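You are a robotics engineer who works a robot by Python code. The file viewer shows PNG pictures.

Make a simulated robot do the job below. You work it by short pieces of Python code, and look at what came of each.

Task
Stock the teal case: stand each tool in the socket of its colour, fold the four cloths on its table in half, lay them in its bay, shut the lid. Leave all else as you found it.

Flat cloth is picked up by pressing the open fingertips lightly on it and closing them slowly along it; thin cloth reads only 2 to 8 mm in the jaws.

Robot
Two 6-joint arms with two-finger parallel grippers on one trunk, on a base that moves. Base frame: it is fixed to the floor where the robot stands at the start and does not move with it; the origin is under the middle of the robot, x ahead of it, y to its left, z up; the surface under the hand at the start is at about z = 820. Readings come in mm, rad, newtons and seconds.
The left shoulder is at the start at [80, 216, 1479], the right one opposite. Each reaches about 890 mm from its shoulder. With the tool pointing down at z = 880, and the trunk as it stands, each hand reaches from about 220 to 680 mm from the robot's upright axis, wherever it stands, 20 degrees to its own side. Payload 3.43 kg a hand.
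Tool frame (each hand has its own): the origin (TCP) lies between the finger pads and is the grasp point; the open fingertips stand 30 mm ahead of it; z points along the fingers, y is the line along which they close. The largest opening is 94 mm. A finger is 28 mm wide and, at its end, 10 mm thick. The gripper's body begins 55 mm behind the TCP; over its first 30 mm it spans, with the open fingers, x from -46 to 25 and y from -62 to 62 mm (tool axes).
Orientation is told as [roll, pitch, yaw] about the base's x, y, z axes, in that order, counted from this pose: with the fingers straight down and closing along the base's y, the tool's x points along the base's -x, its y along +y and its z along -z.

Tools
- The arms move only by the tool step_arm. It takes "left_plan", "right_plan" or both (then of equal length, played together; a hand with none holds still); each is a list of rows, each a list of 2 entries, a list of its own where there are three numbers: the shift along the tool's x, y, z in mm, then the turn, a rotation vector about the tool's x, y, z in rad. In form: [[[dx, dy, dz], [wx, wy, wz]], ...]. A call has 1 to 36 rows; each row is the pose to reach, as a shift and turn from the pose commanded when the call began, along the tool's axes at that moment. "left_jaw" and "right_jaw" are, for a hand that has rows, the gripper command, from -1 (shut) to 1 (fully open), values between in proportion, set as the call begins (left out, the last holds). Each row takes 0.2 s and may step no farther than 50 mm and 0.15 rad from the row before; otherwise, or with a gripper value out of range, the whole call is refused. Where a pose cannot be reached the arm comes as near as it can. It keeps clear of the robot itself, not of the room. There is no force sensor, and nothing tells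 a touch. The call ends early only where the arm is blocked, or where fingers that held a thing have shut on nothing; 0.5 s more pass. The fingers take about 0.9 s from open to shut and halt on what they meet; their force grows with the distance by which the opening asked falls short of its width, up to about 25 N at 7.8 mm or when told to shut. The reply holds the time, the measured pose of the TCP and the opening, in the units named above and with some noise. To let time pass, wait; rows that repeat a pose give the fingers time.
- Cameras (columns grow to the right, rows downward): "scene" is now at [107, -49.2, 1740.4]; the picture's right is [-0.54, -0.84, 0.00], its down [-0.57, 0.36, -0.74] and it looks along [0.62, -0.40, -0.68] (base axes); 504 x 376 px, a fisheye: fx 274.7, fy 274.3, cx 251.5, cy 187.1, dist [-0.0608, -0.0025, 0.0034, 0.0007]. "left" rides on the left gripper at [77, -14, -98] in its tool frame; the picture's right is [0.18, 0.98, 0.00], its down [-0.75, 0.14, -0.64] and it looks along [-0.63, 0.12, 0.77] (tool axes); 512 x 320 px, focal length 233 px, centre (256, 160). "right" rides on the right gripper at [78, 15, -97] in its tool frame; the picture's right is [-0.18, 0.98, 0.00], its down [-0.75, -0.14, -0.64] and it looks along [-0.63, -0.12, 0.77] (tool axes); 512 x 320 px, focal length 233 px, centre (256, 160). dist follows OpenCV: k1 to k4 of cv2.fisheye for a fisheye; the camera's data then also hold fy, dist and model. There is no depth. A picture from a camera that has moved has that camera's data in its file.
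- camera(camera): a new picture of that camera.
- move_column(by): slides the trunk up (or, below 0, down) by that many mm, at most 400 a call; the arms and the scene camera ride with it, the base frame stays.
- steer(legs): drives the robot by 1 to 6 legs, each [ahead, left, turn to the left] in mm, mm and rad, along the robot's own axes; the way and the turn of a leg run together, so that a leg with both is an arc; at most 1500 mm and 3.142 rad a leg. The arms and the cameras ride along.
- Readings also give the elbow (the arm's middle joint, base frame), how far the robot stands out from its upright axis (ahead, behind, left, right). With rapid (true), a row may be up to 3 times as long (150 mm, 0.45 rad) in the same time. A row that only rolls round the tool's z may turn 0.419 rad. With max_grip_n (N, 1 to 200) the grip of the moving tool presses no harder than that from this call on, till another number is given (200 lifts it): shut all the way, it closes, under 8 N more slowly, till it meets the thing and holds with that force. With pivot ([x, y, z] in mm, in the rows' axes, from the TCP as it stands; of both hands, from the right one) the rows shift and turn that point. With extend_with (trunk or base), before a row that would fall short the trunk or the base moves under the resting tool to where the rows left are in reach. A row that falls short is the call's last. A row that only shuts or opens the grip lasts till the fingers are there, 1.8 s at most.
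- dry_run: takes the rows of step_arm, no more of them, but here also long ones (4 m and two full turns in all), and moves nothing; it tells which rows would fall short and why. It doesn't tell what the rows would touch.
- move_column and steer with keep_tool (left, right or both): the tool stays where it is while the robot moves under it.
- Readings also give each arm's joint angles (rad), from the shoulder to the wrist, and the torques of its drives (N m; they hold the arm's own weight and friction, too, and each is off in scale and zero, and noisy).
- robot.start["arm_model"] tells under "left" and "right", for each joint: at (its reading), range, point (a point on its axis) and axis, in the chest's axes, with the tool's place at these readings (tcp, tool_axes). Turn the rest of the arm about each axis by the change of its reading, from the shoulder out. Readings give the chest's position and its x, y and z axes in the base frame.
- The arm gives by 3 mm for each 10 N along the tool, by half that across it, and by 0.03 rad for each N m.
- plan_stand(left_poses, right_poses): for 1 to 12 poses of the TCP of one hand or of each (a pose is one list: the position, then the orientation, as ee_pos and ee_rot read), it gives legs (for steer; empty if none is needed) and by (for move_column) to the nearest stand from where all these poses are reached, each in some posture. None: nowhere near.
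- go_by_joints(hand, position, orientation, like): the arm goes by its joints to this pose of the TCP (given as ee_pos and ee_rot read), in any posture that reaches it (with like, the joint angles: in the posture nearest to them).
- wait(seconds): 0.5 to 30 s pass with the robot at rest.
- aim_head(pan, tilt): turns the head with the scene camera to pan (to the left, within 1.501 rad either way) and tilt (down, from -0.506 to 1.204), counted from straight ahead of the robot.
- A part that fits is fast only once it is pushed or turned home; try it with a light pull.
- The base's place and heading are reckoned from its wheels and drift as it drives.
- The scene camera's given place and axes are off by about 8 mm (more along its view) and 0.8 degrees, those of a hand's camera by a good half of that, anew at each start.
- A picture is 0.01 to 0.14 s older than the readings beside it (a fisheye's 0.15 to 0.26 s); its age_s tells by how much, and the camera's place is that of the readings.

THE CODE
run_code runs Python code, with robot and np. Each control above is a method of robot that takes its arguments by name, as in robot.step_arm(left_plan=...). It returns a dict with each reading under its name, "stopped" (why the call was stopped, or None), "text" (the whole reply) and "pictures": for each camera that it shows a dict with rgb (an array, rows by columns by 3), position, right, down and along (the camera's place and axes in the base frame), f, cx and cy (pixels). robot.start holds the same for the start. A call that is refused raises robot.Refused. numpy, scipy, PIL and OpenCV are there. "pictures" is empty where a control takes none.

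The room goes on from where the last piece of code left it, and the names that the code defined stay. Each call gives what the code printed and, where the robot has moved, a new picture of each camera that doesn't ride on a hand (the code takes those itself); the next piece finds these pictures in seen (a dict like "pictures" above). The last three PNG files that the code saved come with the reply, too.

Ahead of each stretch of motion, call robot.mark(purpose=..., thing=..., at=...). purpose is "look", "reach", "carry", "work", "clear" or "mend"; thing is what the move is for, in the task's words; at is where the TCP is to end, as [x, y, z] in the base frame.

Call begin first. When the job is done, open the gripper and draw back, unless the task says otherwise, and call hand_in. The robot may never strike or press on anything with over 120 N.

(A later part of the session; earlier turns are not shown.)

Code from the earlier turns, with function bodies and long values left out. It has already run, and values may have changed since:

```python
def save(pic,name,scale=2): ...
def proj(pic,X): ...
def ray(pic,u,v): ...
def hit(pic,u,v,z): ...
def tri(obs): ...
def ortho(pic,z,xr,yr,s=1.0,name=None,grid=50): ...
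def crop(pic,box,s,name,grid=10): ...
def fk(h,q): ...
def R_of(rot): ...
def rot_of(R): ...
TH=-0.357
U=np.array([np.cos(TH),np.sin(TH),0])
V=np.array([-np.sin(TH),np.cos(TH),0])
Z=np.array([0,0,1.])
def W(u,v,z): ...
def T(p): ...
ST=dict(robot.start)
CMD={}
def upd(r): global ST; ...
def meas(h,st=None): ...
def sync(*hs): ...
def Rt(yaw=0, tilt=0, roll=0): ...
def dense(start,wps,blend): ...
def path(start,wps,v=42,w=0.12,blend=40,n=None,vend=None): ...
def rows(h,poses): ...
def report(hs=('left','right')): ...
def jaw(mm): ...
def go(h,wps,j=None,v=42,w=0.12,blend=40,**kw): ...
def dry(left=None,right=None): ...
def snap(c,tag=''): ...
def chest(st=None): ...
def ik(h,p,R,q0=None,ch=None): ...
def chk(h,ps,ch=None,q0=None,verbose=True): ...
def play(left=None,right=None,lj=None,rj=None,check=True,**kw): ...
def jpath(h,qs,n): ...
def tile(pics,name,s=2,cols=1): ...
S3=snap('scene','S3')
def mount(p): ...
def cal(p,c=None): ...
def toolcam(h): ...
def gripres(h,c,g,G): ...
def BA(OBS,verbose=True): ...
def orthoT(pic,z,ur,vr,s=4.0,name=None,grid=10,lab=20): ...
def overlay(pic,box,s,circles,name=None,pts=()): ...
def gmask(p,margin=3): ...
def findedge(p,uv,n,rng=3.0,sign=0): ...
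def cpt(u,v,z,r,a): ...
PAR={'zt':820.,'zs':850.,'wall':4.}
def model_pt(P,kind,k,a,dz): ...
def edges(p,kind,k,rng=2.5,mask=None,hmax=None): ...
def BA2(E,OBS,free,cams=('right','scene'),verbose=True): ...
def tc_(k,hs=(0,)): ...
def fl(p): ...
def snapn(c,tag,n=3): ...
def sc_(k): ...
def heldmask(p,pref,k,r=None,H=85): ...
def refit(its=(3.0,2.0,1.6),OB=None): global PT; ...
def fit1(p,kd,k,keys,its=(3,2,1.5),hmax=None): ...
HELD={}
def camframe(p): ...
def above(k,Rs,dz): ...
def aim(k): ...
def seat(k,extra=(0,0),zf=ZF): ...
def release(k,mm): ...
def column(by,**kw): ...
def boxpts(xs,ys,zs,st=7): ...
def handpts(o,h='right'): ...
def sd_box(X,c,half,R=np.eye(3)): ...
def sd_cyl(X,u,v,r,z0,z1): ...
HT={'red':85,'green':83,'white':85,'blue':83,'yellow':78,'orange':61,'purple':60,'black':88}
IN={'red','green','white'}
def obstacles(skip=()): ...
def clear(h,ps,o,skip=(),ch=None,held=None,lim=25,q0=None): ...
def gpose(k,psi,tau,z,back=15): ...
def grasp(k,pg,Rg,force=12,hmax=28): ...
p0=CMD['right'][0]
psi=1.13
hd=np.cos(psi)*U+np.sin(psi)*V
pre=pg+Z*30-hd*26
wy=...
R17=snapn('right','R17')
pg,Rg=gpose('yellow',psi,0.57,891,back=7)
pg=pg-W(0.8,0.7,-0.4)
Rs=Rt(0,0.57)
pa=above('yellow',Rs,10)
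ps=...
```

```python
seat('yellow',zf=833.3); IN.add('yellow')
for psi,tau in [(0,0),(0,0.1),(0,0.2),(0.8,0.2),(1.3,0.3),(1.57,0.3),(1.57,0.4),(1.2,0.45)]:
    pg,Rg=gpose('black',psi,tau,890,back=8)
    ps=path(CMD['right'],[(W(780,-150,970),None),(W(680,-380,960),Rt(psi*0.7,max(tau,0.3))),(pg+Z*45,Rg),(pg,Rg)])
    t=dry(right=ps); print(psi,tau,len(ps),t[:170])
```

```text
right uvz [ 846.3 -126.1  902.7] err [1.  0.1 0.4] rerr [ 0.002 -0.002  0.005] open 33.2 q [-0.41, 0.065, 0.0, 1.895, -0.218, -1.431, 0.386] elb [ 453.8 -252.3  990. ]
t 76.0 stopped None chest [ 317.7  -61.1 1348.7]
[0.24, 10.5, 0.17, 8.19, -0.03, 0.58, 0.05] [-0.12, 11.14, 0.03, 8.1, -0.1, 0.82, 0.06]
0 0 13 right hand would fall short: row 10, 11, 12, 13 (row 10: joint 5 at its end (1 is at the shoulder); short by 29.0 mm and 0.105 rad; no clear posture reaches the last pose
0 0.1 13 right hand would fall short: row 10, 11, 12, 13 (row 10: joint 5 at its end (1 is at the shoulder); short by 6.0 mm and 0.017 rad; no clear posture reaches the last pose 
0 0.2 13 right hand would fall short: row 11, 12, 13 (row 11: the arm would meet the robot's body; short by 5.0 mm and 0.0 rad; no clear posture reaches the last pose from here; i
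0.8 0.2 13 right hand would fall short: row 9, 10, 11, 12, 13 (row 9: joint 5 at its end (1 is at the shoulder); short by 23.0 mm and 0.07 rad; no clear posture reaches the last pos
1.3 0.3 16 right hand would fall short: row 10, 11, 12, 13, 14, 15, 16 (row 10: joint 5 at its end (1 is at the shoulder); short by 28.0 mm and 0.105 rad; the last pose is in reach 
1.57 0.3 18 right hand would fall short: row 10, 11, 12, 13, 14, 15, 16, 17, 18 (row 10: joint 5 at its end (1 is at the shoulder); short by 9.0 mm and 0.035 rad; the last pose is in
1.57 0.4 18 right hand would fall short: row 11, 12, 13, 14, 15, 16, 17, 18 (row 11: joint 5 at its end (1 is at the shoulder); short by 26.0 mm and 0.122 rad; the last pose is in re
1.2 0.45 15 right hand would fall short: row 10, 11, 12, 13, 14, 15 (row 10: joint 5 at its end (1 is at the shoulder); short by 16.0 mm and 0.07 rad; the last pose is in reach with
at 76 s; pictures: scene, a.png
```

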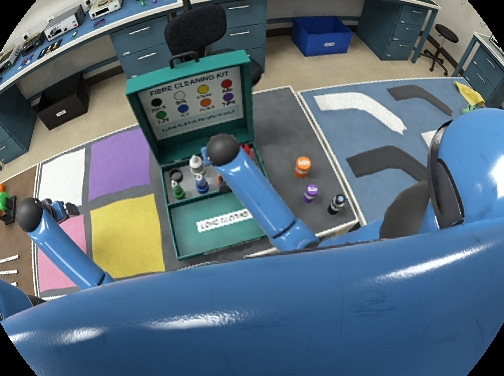

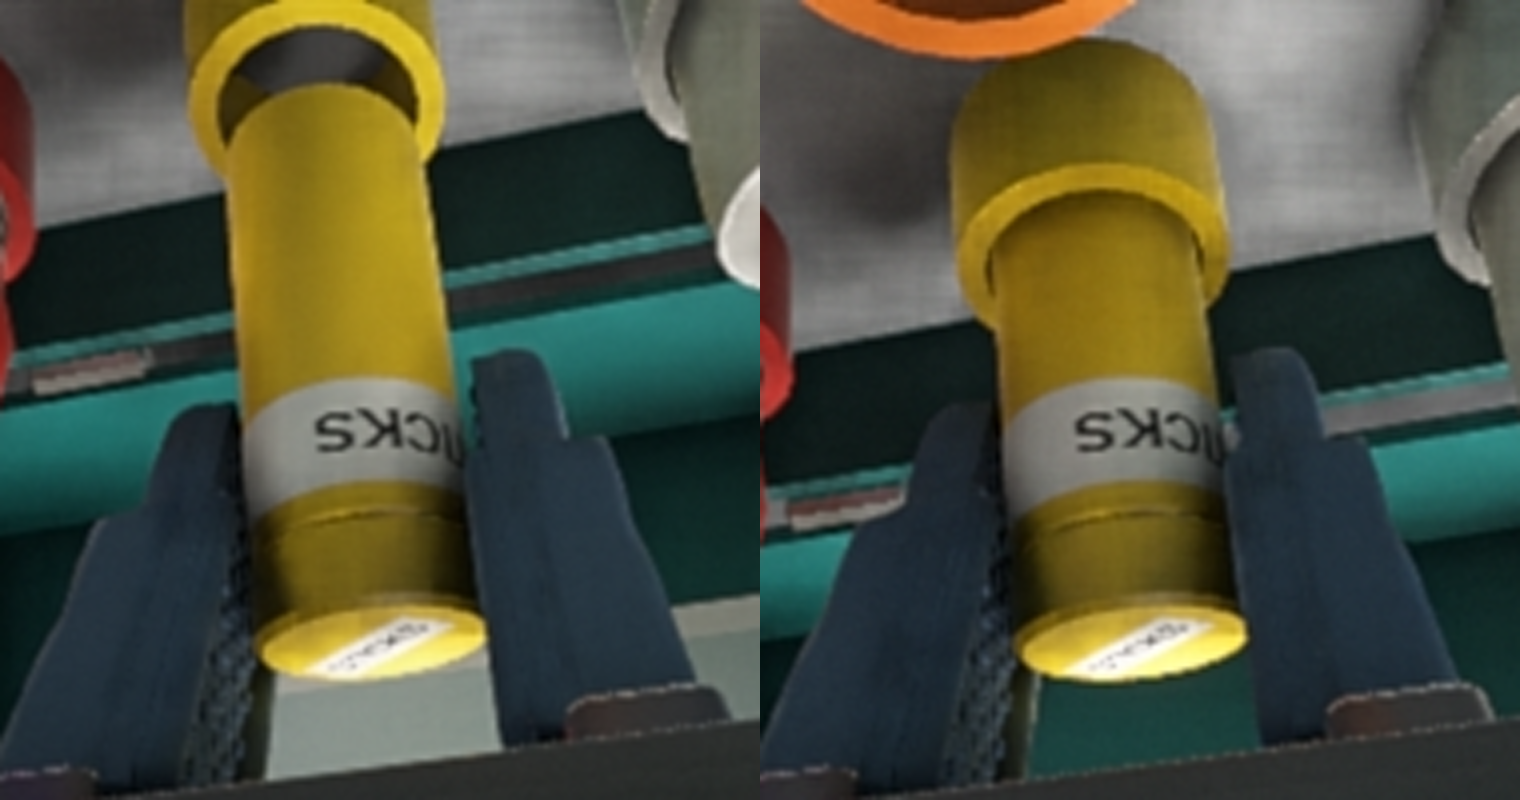

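```python
pg,Rg=gpose('orange',0,0.4,879,back=7); pre=pg+Z*36-U*8; p0=CMD['right'][0]
release('yellow',48)
go('right',[(p0+Z*60-U*30,None)],quiet=True)
ps=path(CMD['right'],[(W(770,-250,965),Rt(0,0.48)),(pre+Z*25,Rg),(pre,Rg)],blend=40)
clear('right',ps+[(pg,Rg)],62,skip=['orange'])
robot.mark(purpose="reach",thing="orange tool",at=fl(pre))
play(right=ps,rj=64)
R18=snapn('right','R18')
print(fit1(R18,'t','orange',['torangeu','torangev'],hmax=30),fit1(R18,'t','orange',['torangeu','torangev','toranger'],hmax=30))
overlay(R18,(100,0,512,220),3,tc_('orange',(0,45,61)),'b.png')
```

```text
ikerr 0.0 q [-0.4  -0.17  2.11 -0.21 -1.76 -0.27] [ 0.31  0.02  2.32  0.12 -1.56  0.33] {'fing-table': (25, 8)}
right uvz [ 745.7 -358.3  915.1] err [1.4 0.5 0.1] rerr [0.001 0.002 0.001] open 64.0 q [0.307, -0.148, 0.0, 2.218, 0.117, -1.686, -0.265] elb [ 382.9 -271.3  985. ]
t 79.8 stopped None chest [ 317.5  -61.  1348.7]
(array([ 755.033, -358.577]), 33, 0.17229772562327145) (array([ 755.151, -358.597,   21.112]), 33, 0.1446871043505748)
at 80 s; pictures: scene, b.png
```

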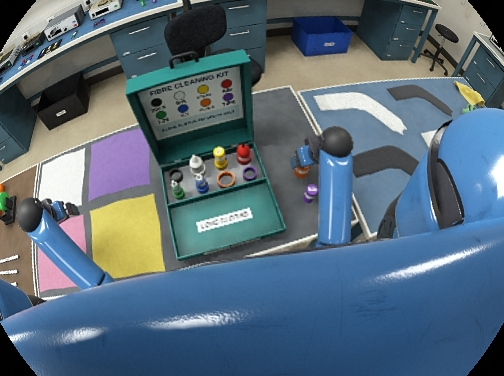

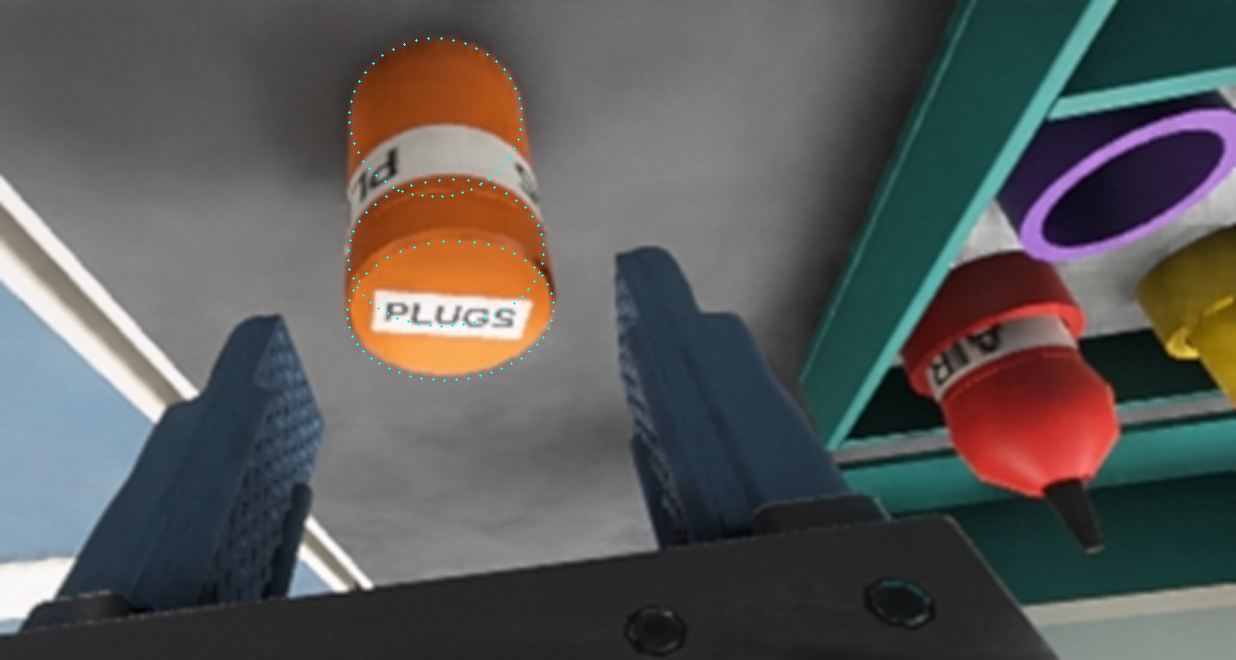

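```python
pg,Rg=gpose('orange',0,0.4,878,back=8); pg=pg-W(0.8,0.3,0)
grasp('orange',pg,Rg,hmax=22)
PAR.update(sorangeu=785.2,sorangev=-126.2,soranger=22.)
Rs=Rg; pa=above('orange',Rs,10)
ps=path(CMD['right'],[(pg+Z*65+U*5,Rg),(W(770,-140,943),Rg),(pa,Rs)],blend=28)
clear('right',ps+[(pa-Z*30,Rs)],45,skip=['orange'],held=HELD['pts'])
robot.mark(purpose="carry",thing="orange tool",at=fl(pa))
play(right=ps)
aim('orange')
```

```text
right uvz [ 752.2 -359.3  878.5] err [ 1.1 -0.2  0.5] rerr [0.001 0.004 0.001] open 44.0 q [0.302, -0.164, 0.0, 2.112, 0.113, -1.567, -0.274] elb [ 377.2 -270.2  985. ]
t 82.8 stopped None chest [ 317.8  -61.3 1348.7]
fit [ 755.502 -359.78    21.053] 31 0.1575711512325558 was 755.0214747031125 -358.7446327957179 21.022675476992227
base in hand [19.056 -0.492 54.175]
ikerr 0.0 q [-0.45 -0.15  2.   -0.18 -1.78 -0.27] [ 0.3   0.02  2.27  0.11 -1.62  0.42] {'fing-tray': (4, 9), 'fing-blue': (18, 9), 'held-tray': (-5, 9), 'held-table': (12, 9)}
right uvz [ 781.9 -125.3  920.5] err [0.2 0.4 0.1] rerr [0.001 0.004 0.001] open 44.0 q [-0.456, 0.017, 0.0, 2.063, -0.176, -1.719, 0.405] elb [ 438.4 -257.   987. ]
t 85.1 stopped None chest [ 317.8  -61.5 1348.7]
socket [ 785.488 -126.11    21.348] 32 0.2907131330896288 foot [ 785.3 -125.7  863.5] axis [-0.001  0.     1.   ] corr [ 0.155 -0.446]
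at 85 s; pictures: scene, a.png
```

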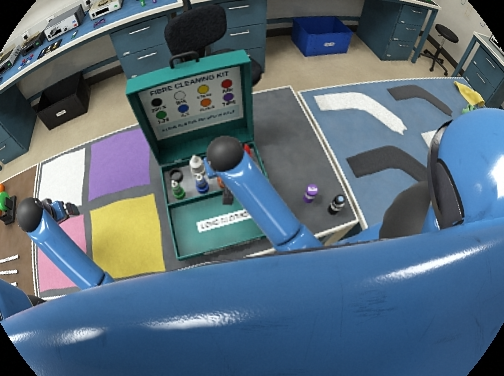

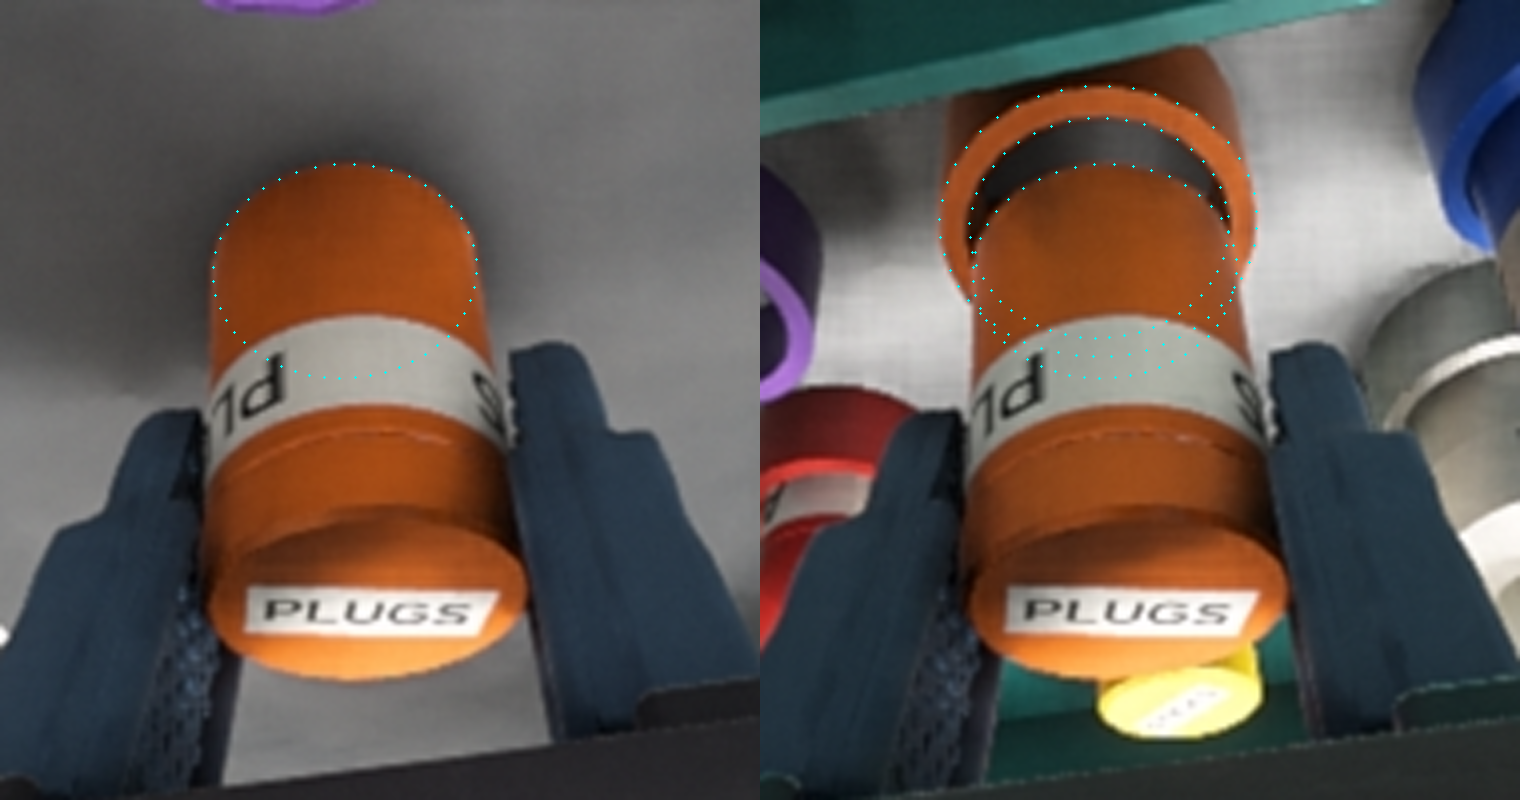

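```python
seat('orange',zf=833.3); IN.add('orange')
p0=CMD['right'][0]
for tau in (0.3,0.4):
    pg,Rg=gpose('purple',0,tau,878,back=8); pre=pg+Z*34-U*4
    ps=path(CMD['right'],[(p0+Z*52-U*20,None),(W(700,-280,945),Rt(0,0.4)),(pre,Rg),(pg,Rg)],blend=35)
    clear('right',ps,52,skip=['purple','orange']); print(dry(right=ps))
```

```text
right uvz [ 782.3 -125.6  890.4] err [0.5 0.5 0.2] rerr [0.001 0.004 0.001] open 44.0 q [-0.454, -0.01, 0.0, 1.993, -0.173, -1.625, 0.419] elb [ 429.5 -261.5  986. ]
t 86.3 stopped None chest [ 317.8  -61.3 1348.6]
[-0.52, 9.72, -0.1, 8.09, -0.04, 0.58, 0.11] [0.04, 9.63, 0.27, 8.11, 0.03, 0.62, 0.06]
ikerr 0.0 q [-0.46 -0.36  2.07 -0.18 -1.79 -0.31] [ 0.34 -0.01  2.43  0.1  -1.64  0.42] {'fing-table': (24, 8), 'fing-blue': (17, 0), 'fing-black': (21, 8), 'body-black': (15, 8)}
every row is in reach
ikerr 0.0 q [-0.46 -0.43  2.07 -0.18 -1.79 -0.34] [ 0.37 -0.01  2.43  0.14 -1.51  0.42] {'fing-table': (24, 8), 'fing-blue': (17, 0), 'fing-black': (16, 8), 'body-black': (10, 8)}
every row is in reach
at 86 s; pictures: scene, a.png
```

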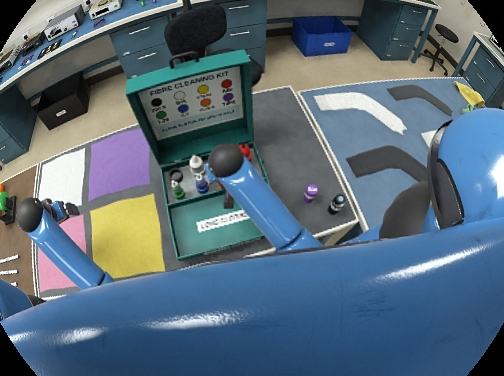

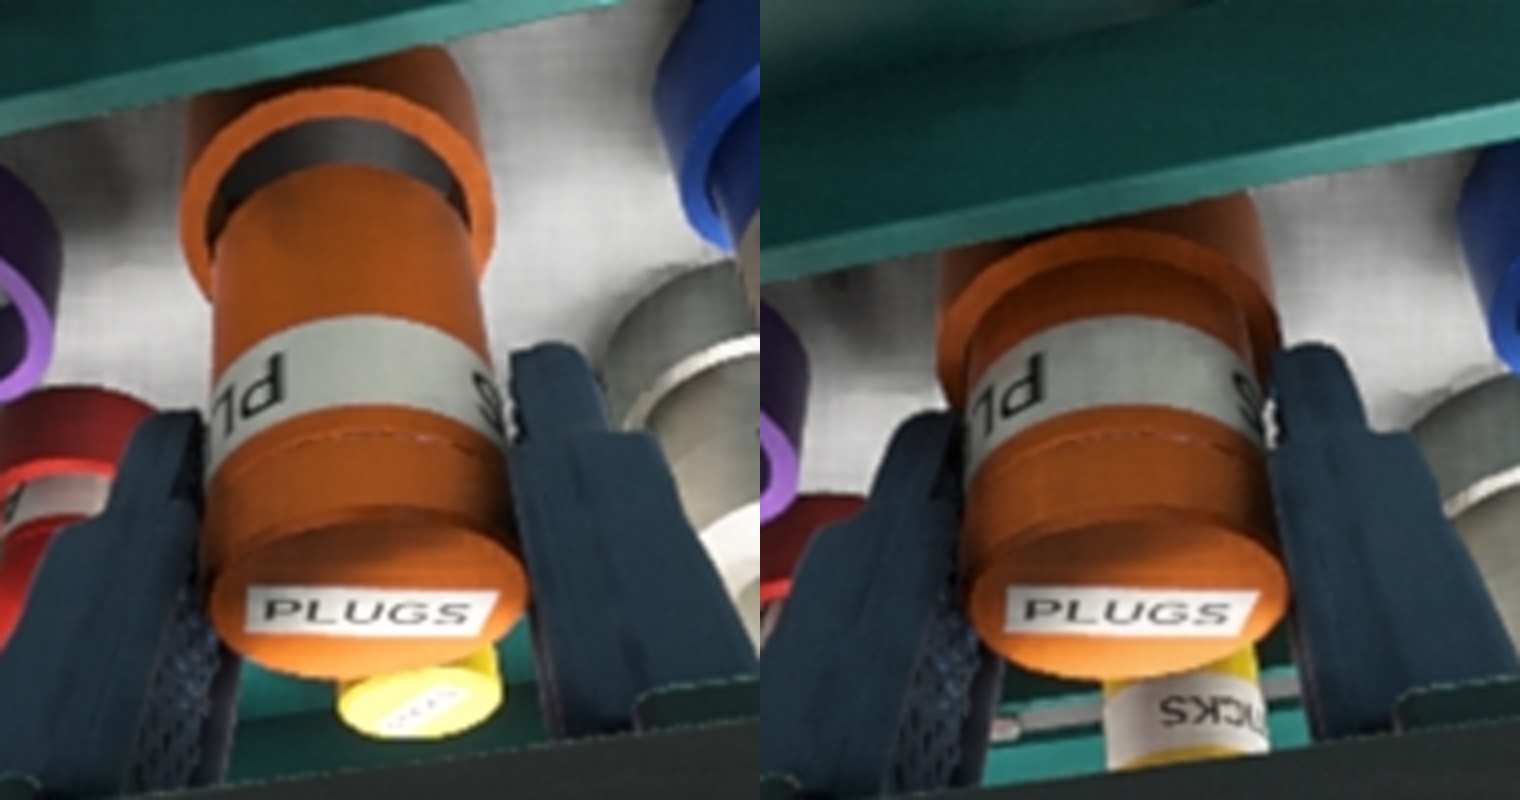

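```python
S6=snapn('scene','S6')
print('black top',T(tri([(cal(S3),328.7,214.3),(cal(S6),339.3,198.7)])[0]),T(hit(cal(S3),328.7,214.3,905)),T(hit(cal(S6),339.3,198.7,905)))
tile([overlay(S3,(290,190,350,240),10,tc_('black',(0,85))+tc_('purple',(0,60))),overlay(S6,(295,175,355,225),10,tc_('black',(0,85))+tc_('purple',(0,60)))],'a.png',1,2)
```

```text
black top [ 614.4 -417.9  873.3] [ 605.8 -405.9  905. ] [ 606.  -402.5  905. ]
at 86 s; pictures: a.png
```

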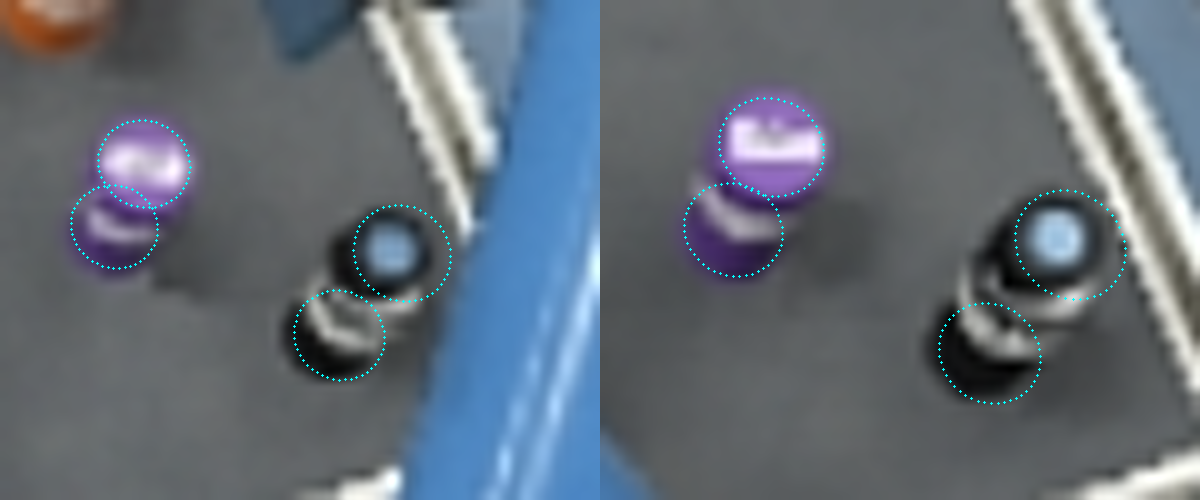

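```python
PAR.update(tblacku=605.,tblackv=-405.)
pg,Rg=gpose('purple',0,0.3,879,back=8); pre=pg+Z*34-U*2
release('orange',56)
ps=path(CMD['right'],[(p0+Z*52-U*20,None),(W(705,-280,945),Rt(0,0.4)),(pre+Z*12,Rt(0,0.33)),(pre,Rg)],blend=30)
clear('right',ps+[(pg,Rg)],56,skip=['purple','orange'])
robot.mark(purpose="reach",thing="purple tool",at=fl(pre))
play(right=ps)
R19=snapn('right','R19')
print(fit1(R19,'t','purple',['tpurpleu','tpurplev'],hmax=24),fit1(R19,'t','purple',['tpurpleu','tpurplev','tpurpler'],hmax=24))
overlay(R19,(0,0,512,220),3,tc_('purple',(0,45,60)),'b.png')
```

```text
ikerr 0.0 q [-0.46 -0.36  2.06 -0.18 -1.79 -0.31] [ 0.34 -0.01  2.43  0.1  -1.65  0.42] {'fing-tray': (24, 0), 'fing-blue': (14, 0), 'fing-black': (18, 9), 'body-black': (15, 9)}
right uvz [ 663.1 -346.7  913.7] err [ 0.9 -0.7  0.7] rerr [0.006 0.001 0.002] open 55.9 q [0.346, -0.33, 0.0, 2.388, 0.105, -1.778, -0.304] elb [ 321.4 -249.4  994. ]
t 89.3 stopped None chest [ 317.9  -61.4 1348.7]
(array([ 664.145, -347.25 ]), 30, 0.1089607214233893) (array([ 663.669, -346.533,   14.858]), 23, 0.2413188060999644)
at 89 s; pictures: scene, b.png
```

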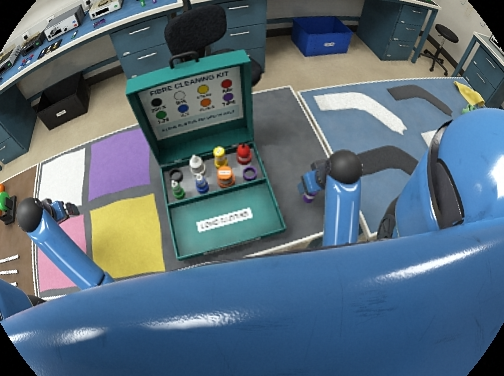

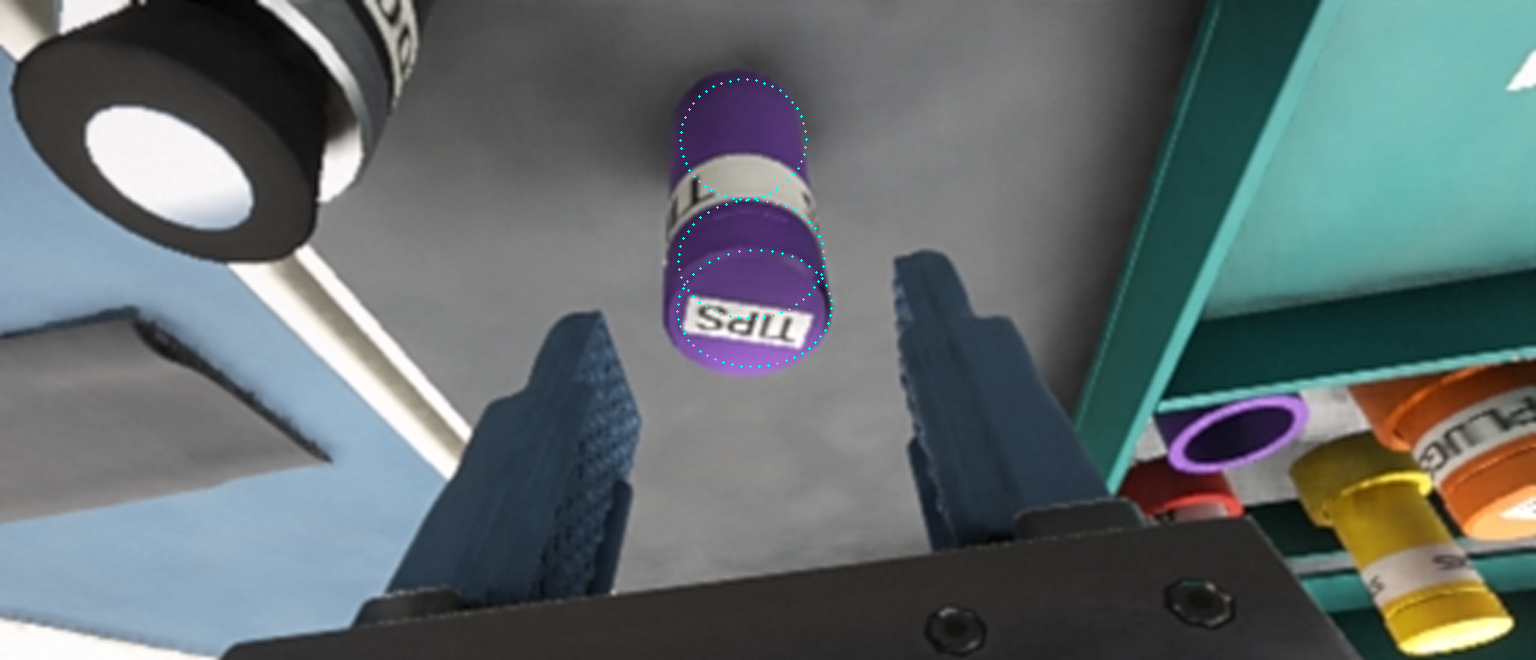

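```python
X=tri([(cal(R19),56,54),(cal(S3),328.7,214.3),(cal(S6),339.3,198.7)])[0]; print('black top',T(X))
PAR.update(tblacku=float(X@U),tblackv=float(X@V),tpurpleu=664.3,tpurplev=-347.3,tpurpler=15.6); HT['black']=X[2]-821; HT['purple']=62
pg,Rg=gpose('purple',0,0.3,881,back=8); pg=pg-W(0.7,-0.3,0.3)
clear('right',[(pg,Rg)],56,skip=['purple'])
grasp('purple',pg,Rg,hmax=24)
Rs=Rg; pa=above('purple',Rs,10)
ps=path(CMD['right'],[(pg+Z*58+U*22,Rt(0,0.33)),(W(775,-207,945),Rt(0,0.33)),(pa,Rs)],blend=26)
clear('right',ps+[(pa-Z*30,Rs)],35,skip=['purple'],held=HELD['pts'])
robot.mark(purpose="carry",thing="purple tool",at=fl(pa))
play(right=ps)
aim('purple')
```

```text
black top [ 604.7 -403.3  907.8]
ikerr 0.0 q [ 0.35 -0.37  2.31  0.1  -1.65 -0.32] [ 0.35 -0.37  2.31  0.1  -1.65 -0.32] {'fing-black': (16, 0), 'body-black': (18, 0)}
right uvz [ 662.1 -346.9  881.2] err [0.8 0.1 0.5] rerr [0.004 0.004 0.004] open 33.2 q [0.344, -0.363, 0.0, 2.306, 0.099, -1.663, -0.316] elb [ 310.2 -245.   997. ]
t 92.4 stopped None chest [ 317.7  -61.4 1348.6]
fit [ 664.351 -346.999   15.713] 29 0.09988415288690128 was 664.3 -347.3 15.6
base in hand [15.276 -0.222 58.101]
ikerr 0.0 q [-0.22 -0.33  2.04 -0.07 -1.86 -0.3 ] [ 0.34  0.01  2.4   0.1  -1.72  0.21] {'fing-tray': (7, 7), 'fing-orange': (15, 7), 'held-tray': (-5, 7), 'held-table': (12, 7)}
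right uvz [ 782.9 -199.7  923.4] err [0.5 0.2 0.3] rerr [ 0.003  0.002 -0.001] open 33.2 q [-0.225, 0.014, 0.0, 2.101, -0.07, -1.826, 0.208] elb [ 440.1 -267.   987. ]
t 94.3 stopped None chest [ 317.6  -61.6 1348.7]
socket [ 784.769 -200.07    16.365] 34 0.3222880004367844 foot [ 785.2 -199.8  863.2] axis [-0.001  0.001  1.   ] corr [-0.427 -0.26 ]
at 94 s; pictures: scene, a.png
```

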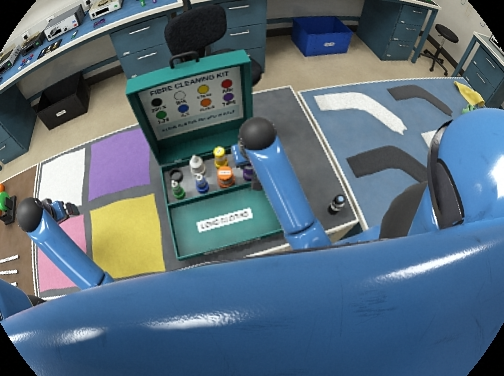

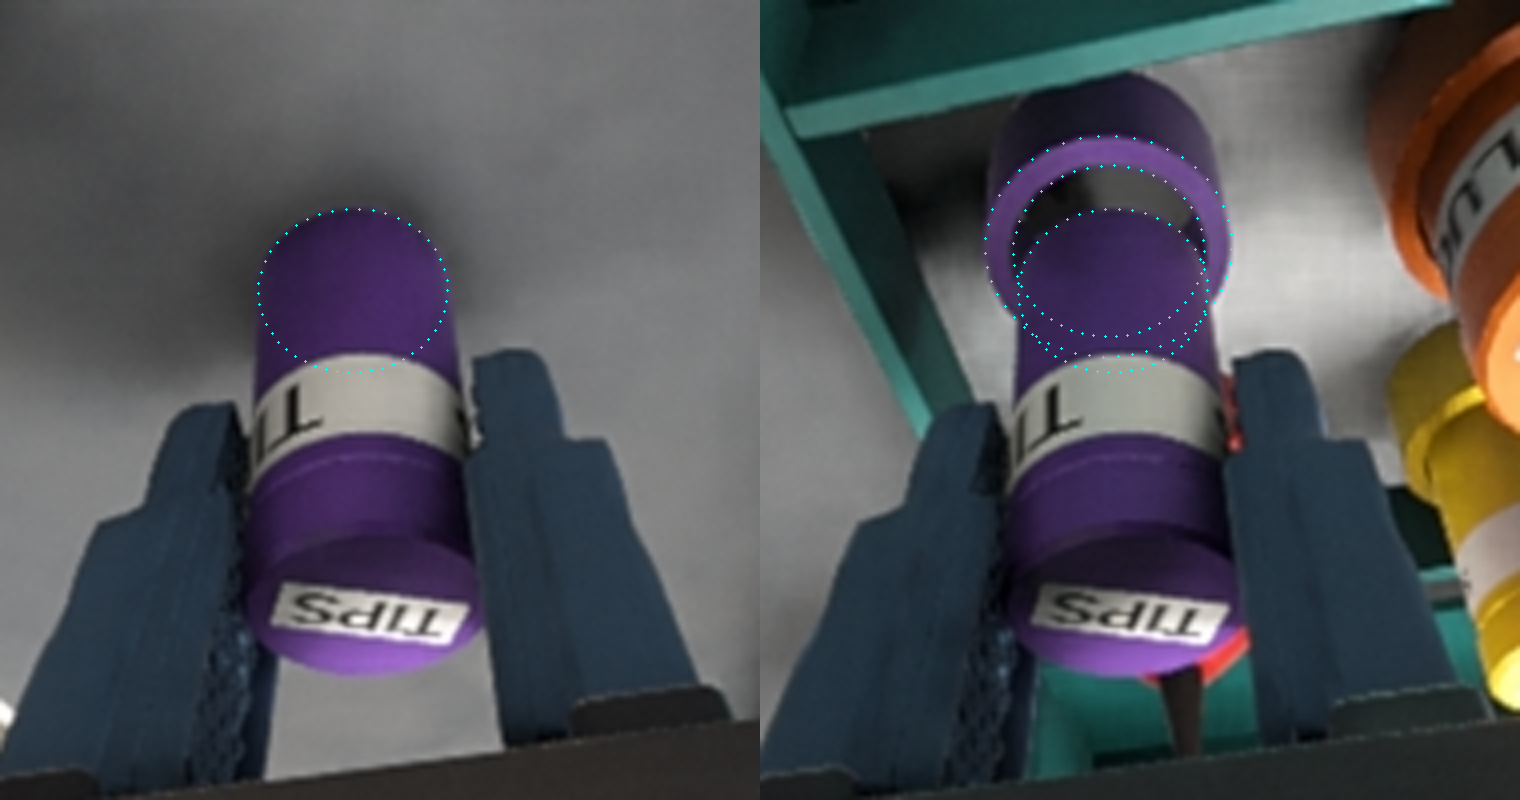

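```python
seat('purple',zf=833.3); IN.add('purple')
p0=CMD['right'][0]
pg,Rg=gpose('black',0,0.33,886,back=8)
BK=90
ps=path(CMD['right'],[(p0+Z*52-U*15,None),(W(730,-380,955),Rt(0,0.36)),(pg+Z*60+U*BK,Rg),(pg+U*BK,Rg)],blend=35)
print(dry(right=ps)); clear('right',ps[:-2],46,skip=['purple'])
c,C=chest(); ch=(c-U*BK,C)
clear('right',[(W(845,21,898),Rt(0.25,0.33)),(W(845,21,930),Rt(0.25,0.33)),(W(820,0,1000),Rt(0.25,0.45))],46,skip=['black'],ch=ch)
```

```text
right uvz [ 782.2 -199.9  893.7] err [0.3 0.3 0.5] rerr [ 0.003  0.002 -0.   ] open 33.2 q [-0.225, -0.021, 0.0, 2.039, -0.068, -1.73, 0.213] elb [ 428.1 -269.4  986. ]
t 95.6 stopped None chest [ 317.7  -61.4 1348.7]
[-0.11, 9.86, -0.05, 7.55, 0.13, 0.55, 0.06] [-0.23, 9.71, -0.06, 7.89, 0.16, 0.53, 0.03]
every row is in reach
ikerr 0.0 q [-0.23 -0.15  2.1  -0.07 -1.89 -0.42] [ 0.5  -0.02  2.34  0.16 -1.79  0.21] {'fing-orange': (17, 0)}
ikerr 0.0 q [-0.53  0.5   1.18 -0.13 -1.69  0.25] [-0.53  0.6   1.63 -0.09 -1.45  0.28] {'fing-lid': (12, 0), 'fing-tray': (12, 0), 'fing-white': (10, 0), 'body-lid': (12, 0)}
at 96 s; pictures: scene, a.png
```

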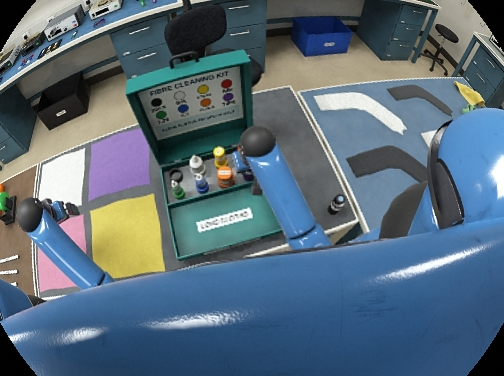

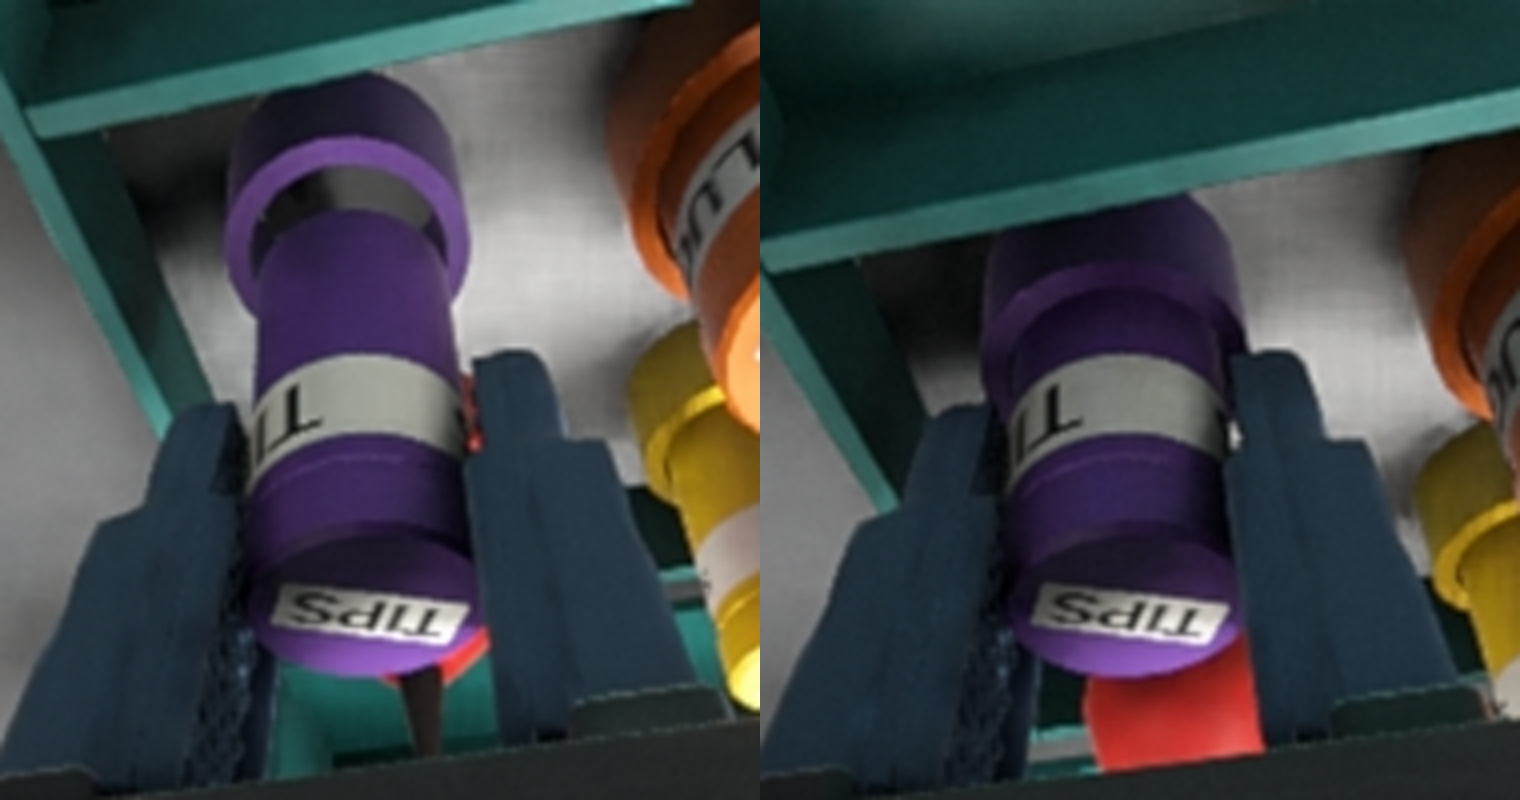

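```python
release('purple',45)
go('right',[(p0+Z*52-U*15,None)],quiet=True)
ps=path(CMD['right'],[(W(725,-370,955),Rt(0,0.36)),(pg+Z*66+U*(BK-6),Rg)],blend=35)
robot.mark(purpose="reach",thing="black tool",at=fl(pg+Z*66-U*6))
play(right=ps,rj=58)
def drive(legs,**kw):
    r=upd(robot.steer(legs=legs,**kw))
    if r['stopped']: print(r['text'])
    sync(); report(); print('base',T(list(ST['robot x, y, heading'][:2])+[0]),ST['robot x, y, heading'][2]-TH,ST['stands out']); return r
drive([[-BK,0,0]])
R20=snapn('right','R20')
PAR['tblackr']=16.5
overlay(R20,(0,0,512,220),3,tc_('black',(0,48,68,87))+sc_('purple'),'b.png')
```

```text
right uvz [ 687.4 -403.9  952.5] err [ 1.3 -0.6  0.5] rerr [ 0.002 -0.001  0.007] open 58.3 q [0.532, -0.155, 0.0, 2.372, 0.178, -1.927, -0.445] elb [ 382.1 -266.2  985. ]
t 99.5 stopped None chest [ 317.6  -61.3 1348.7]
left uvz [647.  369.  989.7] err [0. 0. 0.] rerr [0. 0. 0.] open 94.0 q [0.55, 0.052, 0.0, 2.253, -0.002, -1.854, -0.3] elb [350.7 184.2 989. ]
right uvz [ 593.3 -404.1  953. ] err [0. 0. 0.] rerr [0. 0. 0.] open 58.3 q [0.531, -0.157, 0.0, 2.374, 0.175, -1.927, -0.443] elb [ 288.5 -267.   985. ]
t 101.2 stopped None chest [ 224.   -61.7 1348.7]
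base [222.3 -59.8   0. ] 0.007000000000000006 [460.0, 370.0, 490.0, 400.0]
at 101 s; pictures: scene, b.png
```

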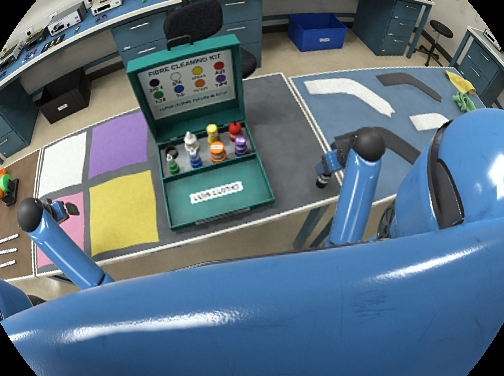

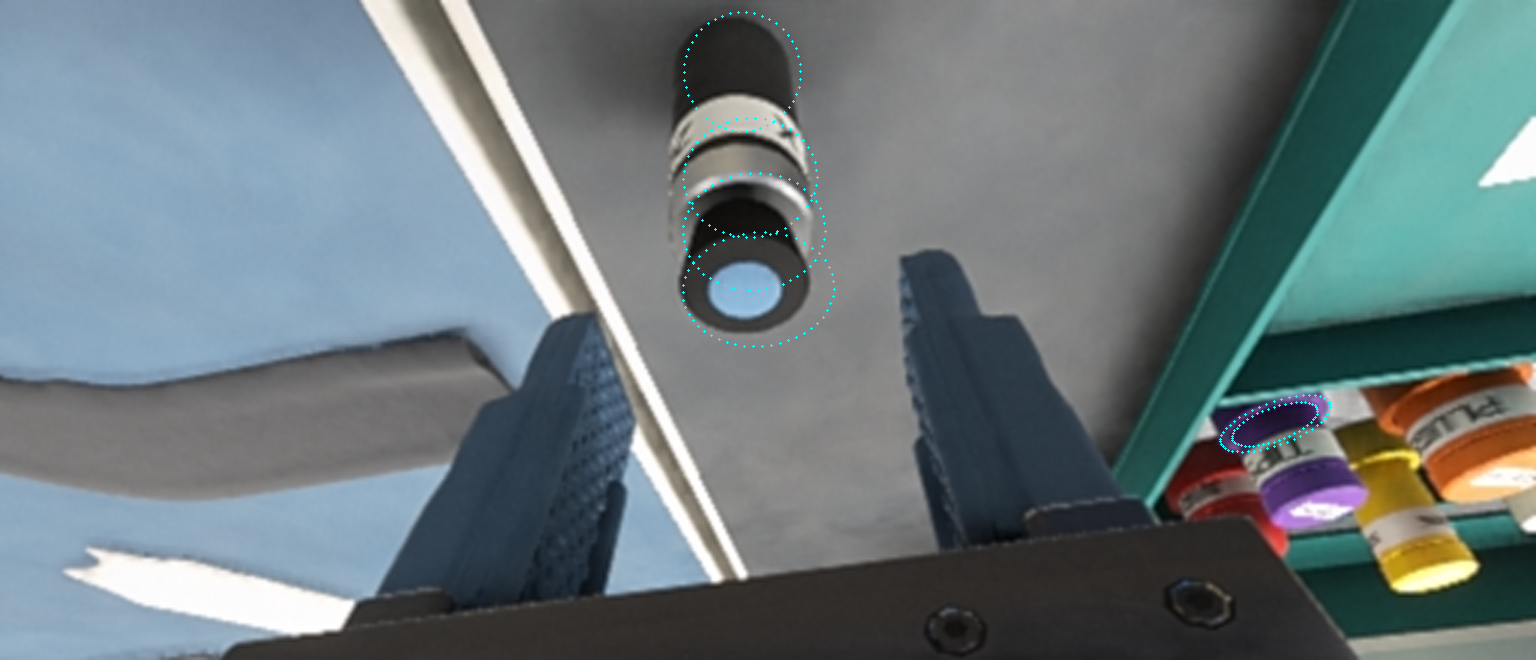

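```python
PAR.update(tblacku=606.,tblackv=-406.)
x,n,e=fit1(R20,'t','black',['tblacku','tblackv','tblackr'],hmax=32); print(x,n,e)
PAR.update(tblacku=x[0],tblackv=x[1],tblackr=x[2])
pg,Rg=gpose('black',0,0.33,885,back=8)
grasp('black',pg,Rg,hmax=28)
Rs=Rt(0.25,0.33); PAR.update(sblacku=849.6,sblackv=21.4,sblackr=PAR['tblackr']+0.9); pa=above('black',Rs,10)
ps=path(CMD['right'],[(pg+Z*60+U*25,Rt(0,0.38)),(W(690,-150,990),Rt(0.1,0.48)),(W(790,10,1000),Rt(0.25,0.45)),(pa+Z*65-U*6,Rt(0.25,0.38)),(pa,Rs)],blend=25)
clear('right',ps+[(pa-Z*30,Rs)],36,skip=['black'],held=HELD['pts']); print(len(ps),dry(right=ps))
```

```text
[ 605.279 -406.313   16.438] 30 0.07949613805076923
right uvz [ 604.  -406.1  884.5] err [ 1.3  0.2 -0.5] rerr [-0.     0.004 -0.002] open 34.6 q [0.515, -0.215, 0.0, 2.194, 0.157, -1.688, -0.466] elb [ 270.7 -256.6  987. ]
t 104.8 stopped None chest [ 225.5  -61.7 1348.7]
fit [ 604.716 -406.315   16.605] 31 0.07601843658377898 was 605.279332341796 -406.31306367933286 16.43763880480023
base in hand [19.614 -0.068 60.223]
ikerr 0.0 q [-0.57 -0.19  1.15 -0.15 -1.83 -0.45] [ 0.51  0.61  2.36  0.17 -1.43  0.28] {'fing-lid': (10, 16), 'fing-tray': (10, 16), 'fing-white': (14, 16), 'body-lid': (9, 16), 'held-lid': (21, 15), 'held-tray': (-5, 16), 'held-table': (12, 16), 'held-green': (18, 12), 'held-blue': (20, 10)}
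16 every row is in reach
at 105 s; pictures: scene
```

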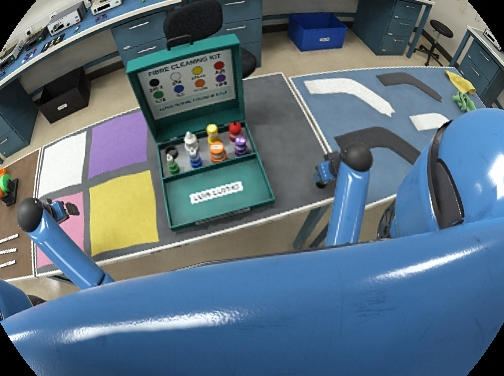

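```python
robot.mark(purpose="carry",thing="black tool",at=fl(pa))
play(right=ps)
p=aim('black')
overlay(p,(60,0,460,220),4,sc_('black')+sc_('white')+sc_('green'),'b.png')
```

```text
right uvz [849.6  21.3 925.7] err [ 1.   0.  -0.7] rerr [-0.005 -0.002  0.002] open 34.6 q [-0.527, 0.611, 0.0, 1.22, -0.096, -1.513, 0.271] elb [ 511.8 -156.  1073. ]
t 108.4 stopped None chest [ 225.5  -61.5 1348.7]
socket [848.359  22.128  17.224] 24 0.34553949424038766 foot [850.8  21.4 862.6] axis [-0.005  0.005  1.   ] corr [-2.485  0.773]
at 108 s; pictures: scene, a.png, b.png
```

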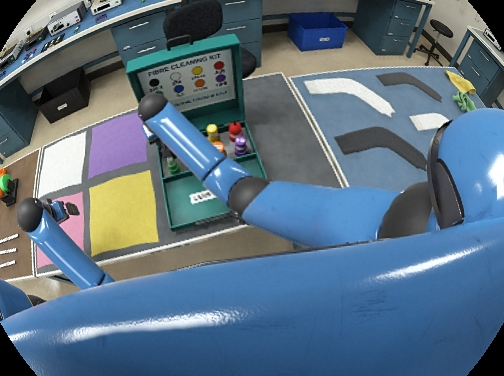

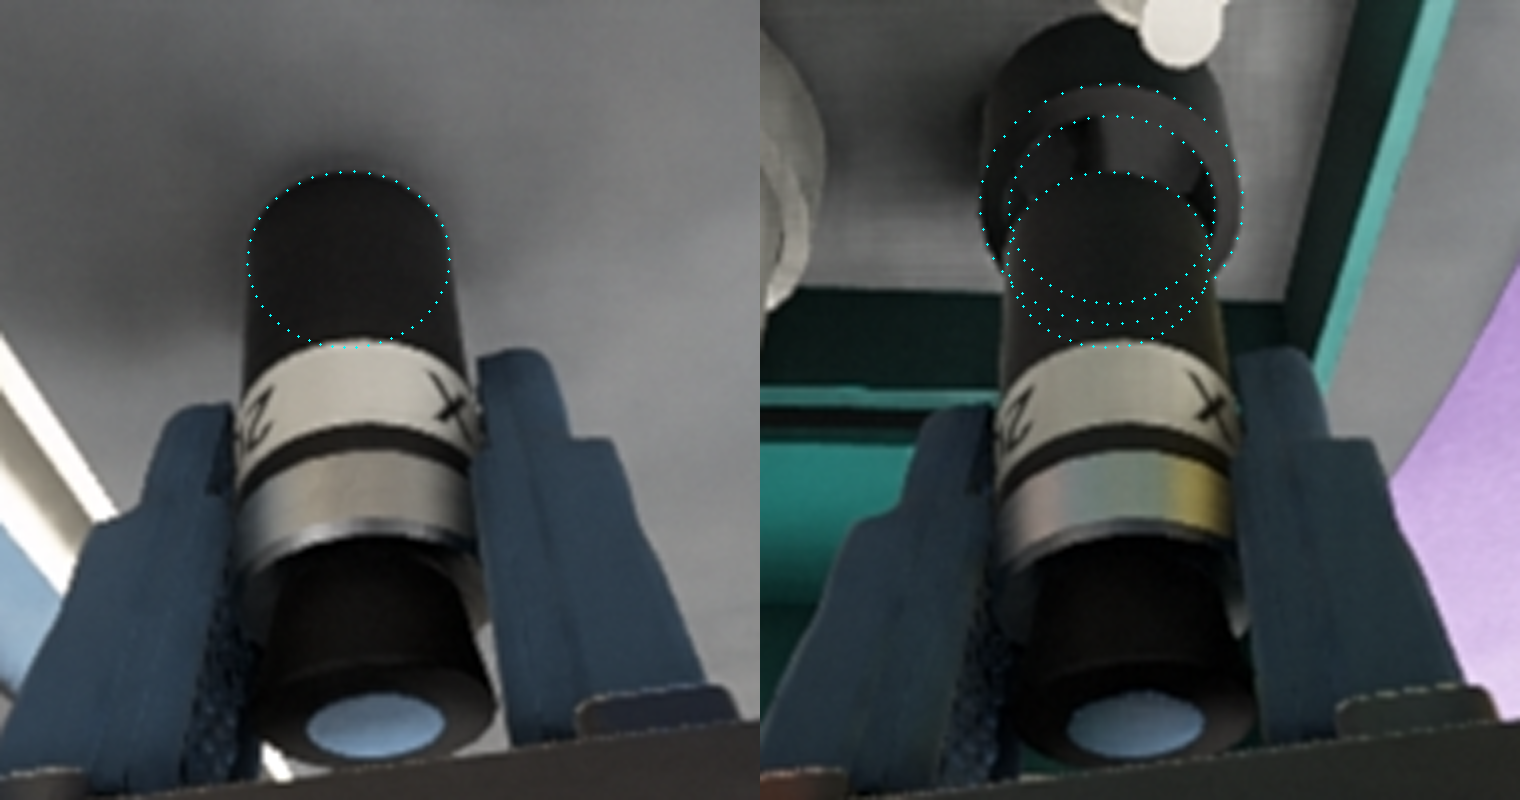

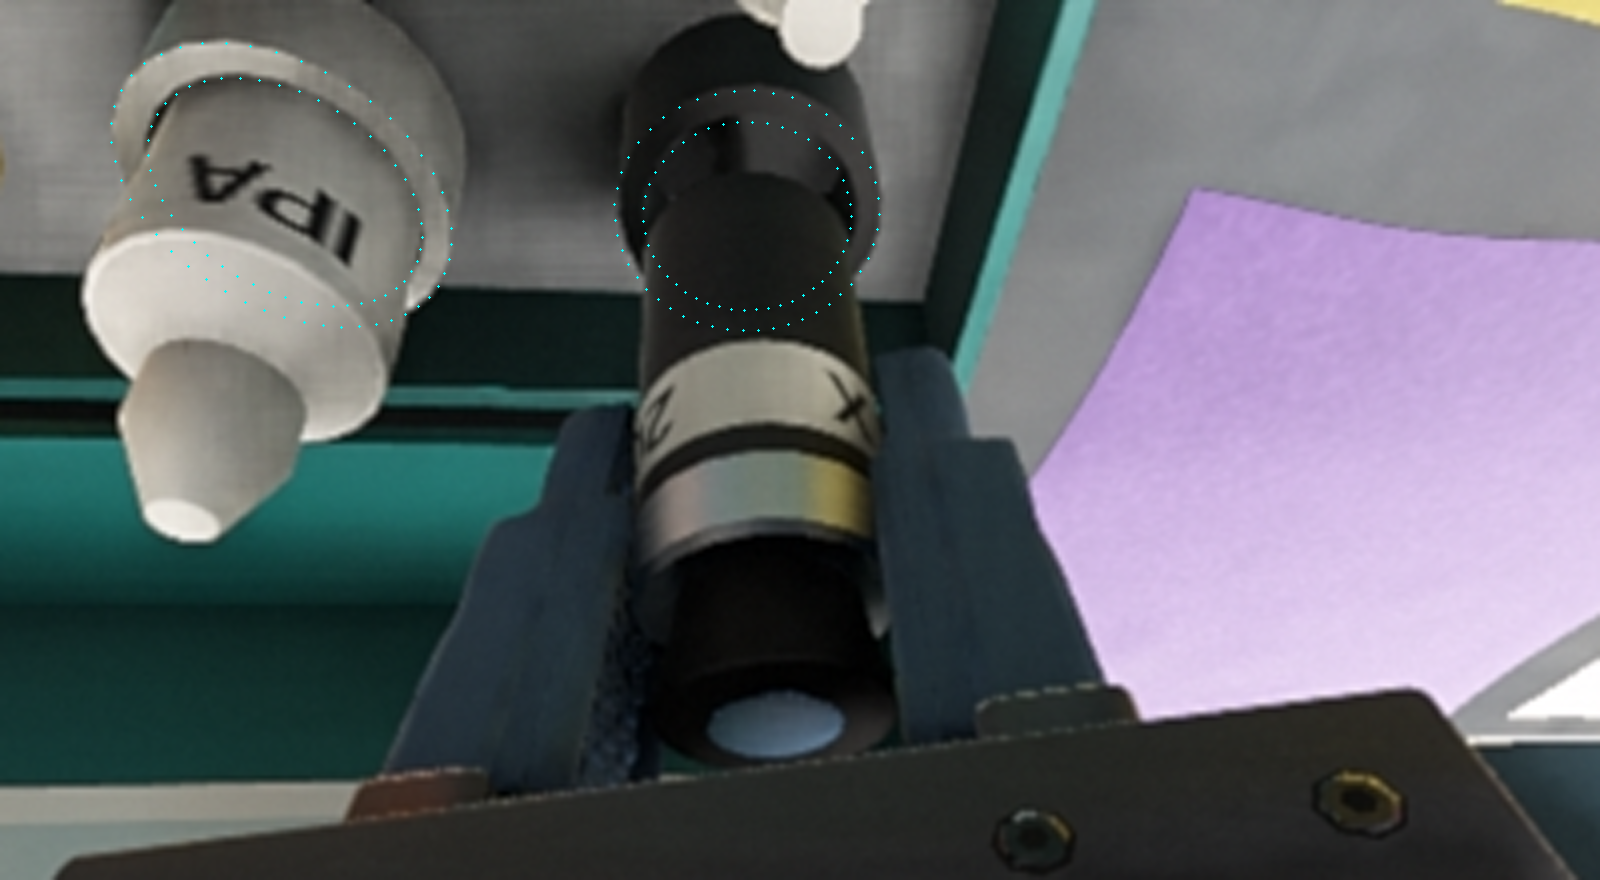

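```python
seat('black',extra=(0.2,0),zf=833.3); IN.add('black')
S7=snapn('scene','S7'); L5=snapn('left','L5')
orthoT(S7,821,(520,1170),(-280,720),1.5,'b.png',50,50); save(L5,'c.png')
```

```text
right uvz [846.4  21.7 896.4] err [ 0.  -0.3 -0.7] rerr [-0.003 -0.003  0.003] open 34.6 q [-0.531, 0.592, 0.0, 1.162, -0.096, -1.435, 0.283] elb [ 507.1 -157.7 1069. ]
t 110.5 stopped None chest [ 225.7  -61.6 1348.7]
[-0.23, 19.71, 0.02, 7.32, 0.0, 0.27, 0.07] [0.12, 20.84, 0.16, 8.6, 0.01, 0.57, 0.03]
at 110 s; pictures: scene, a.png, b.png, c.png
```

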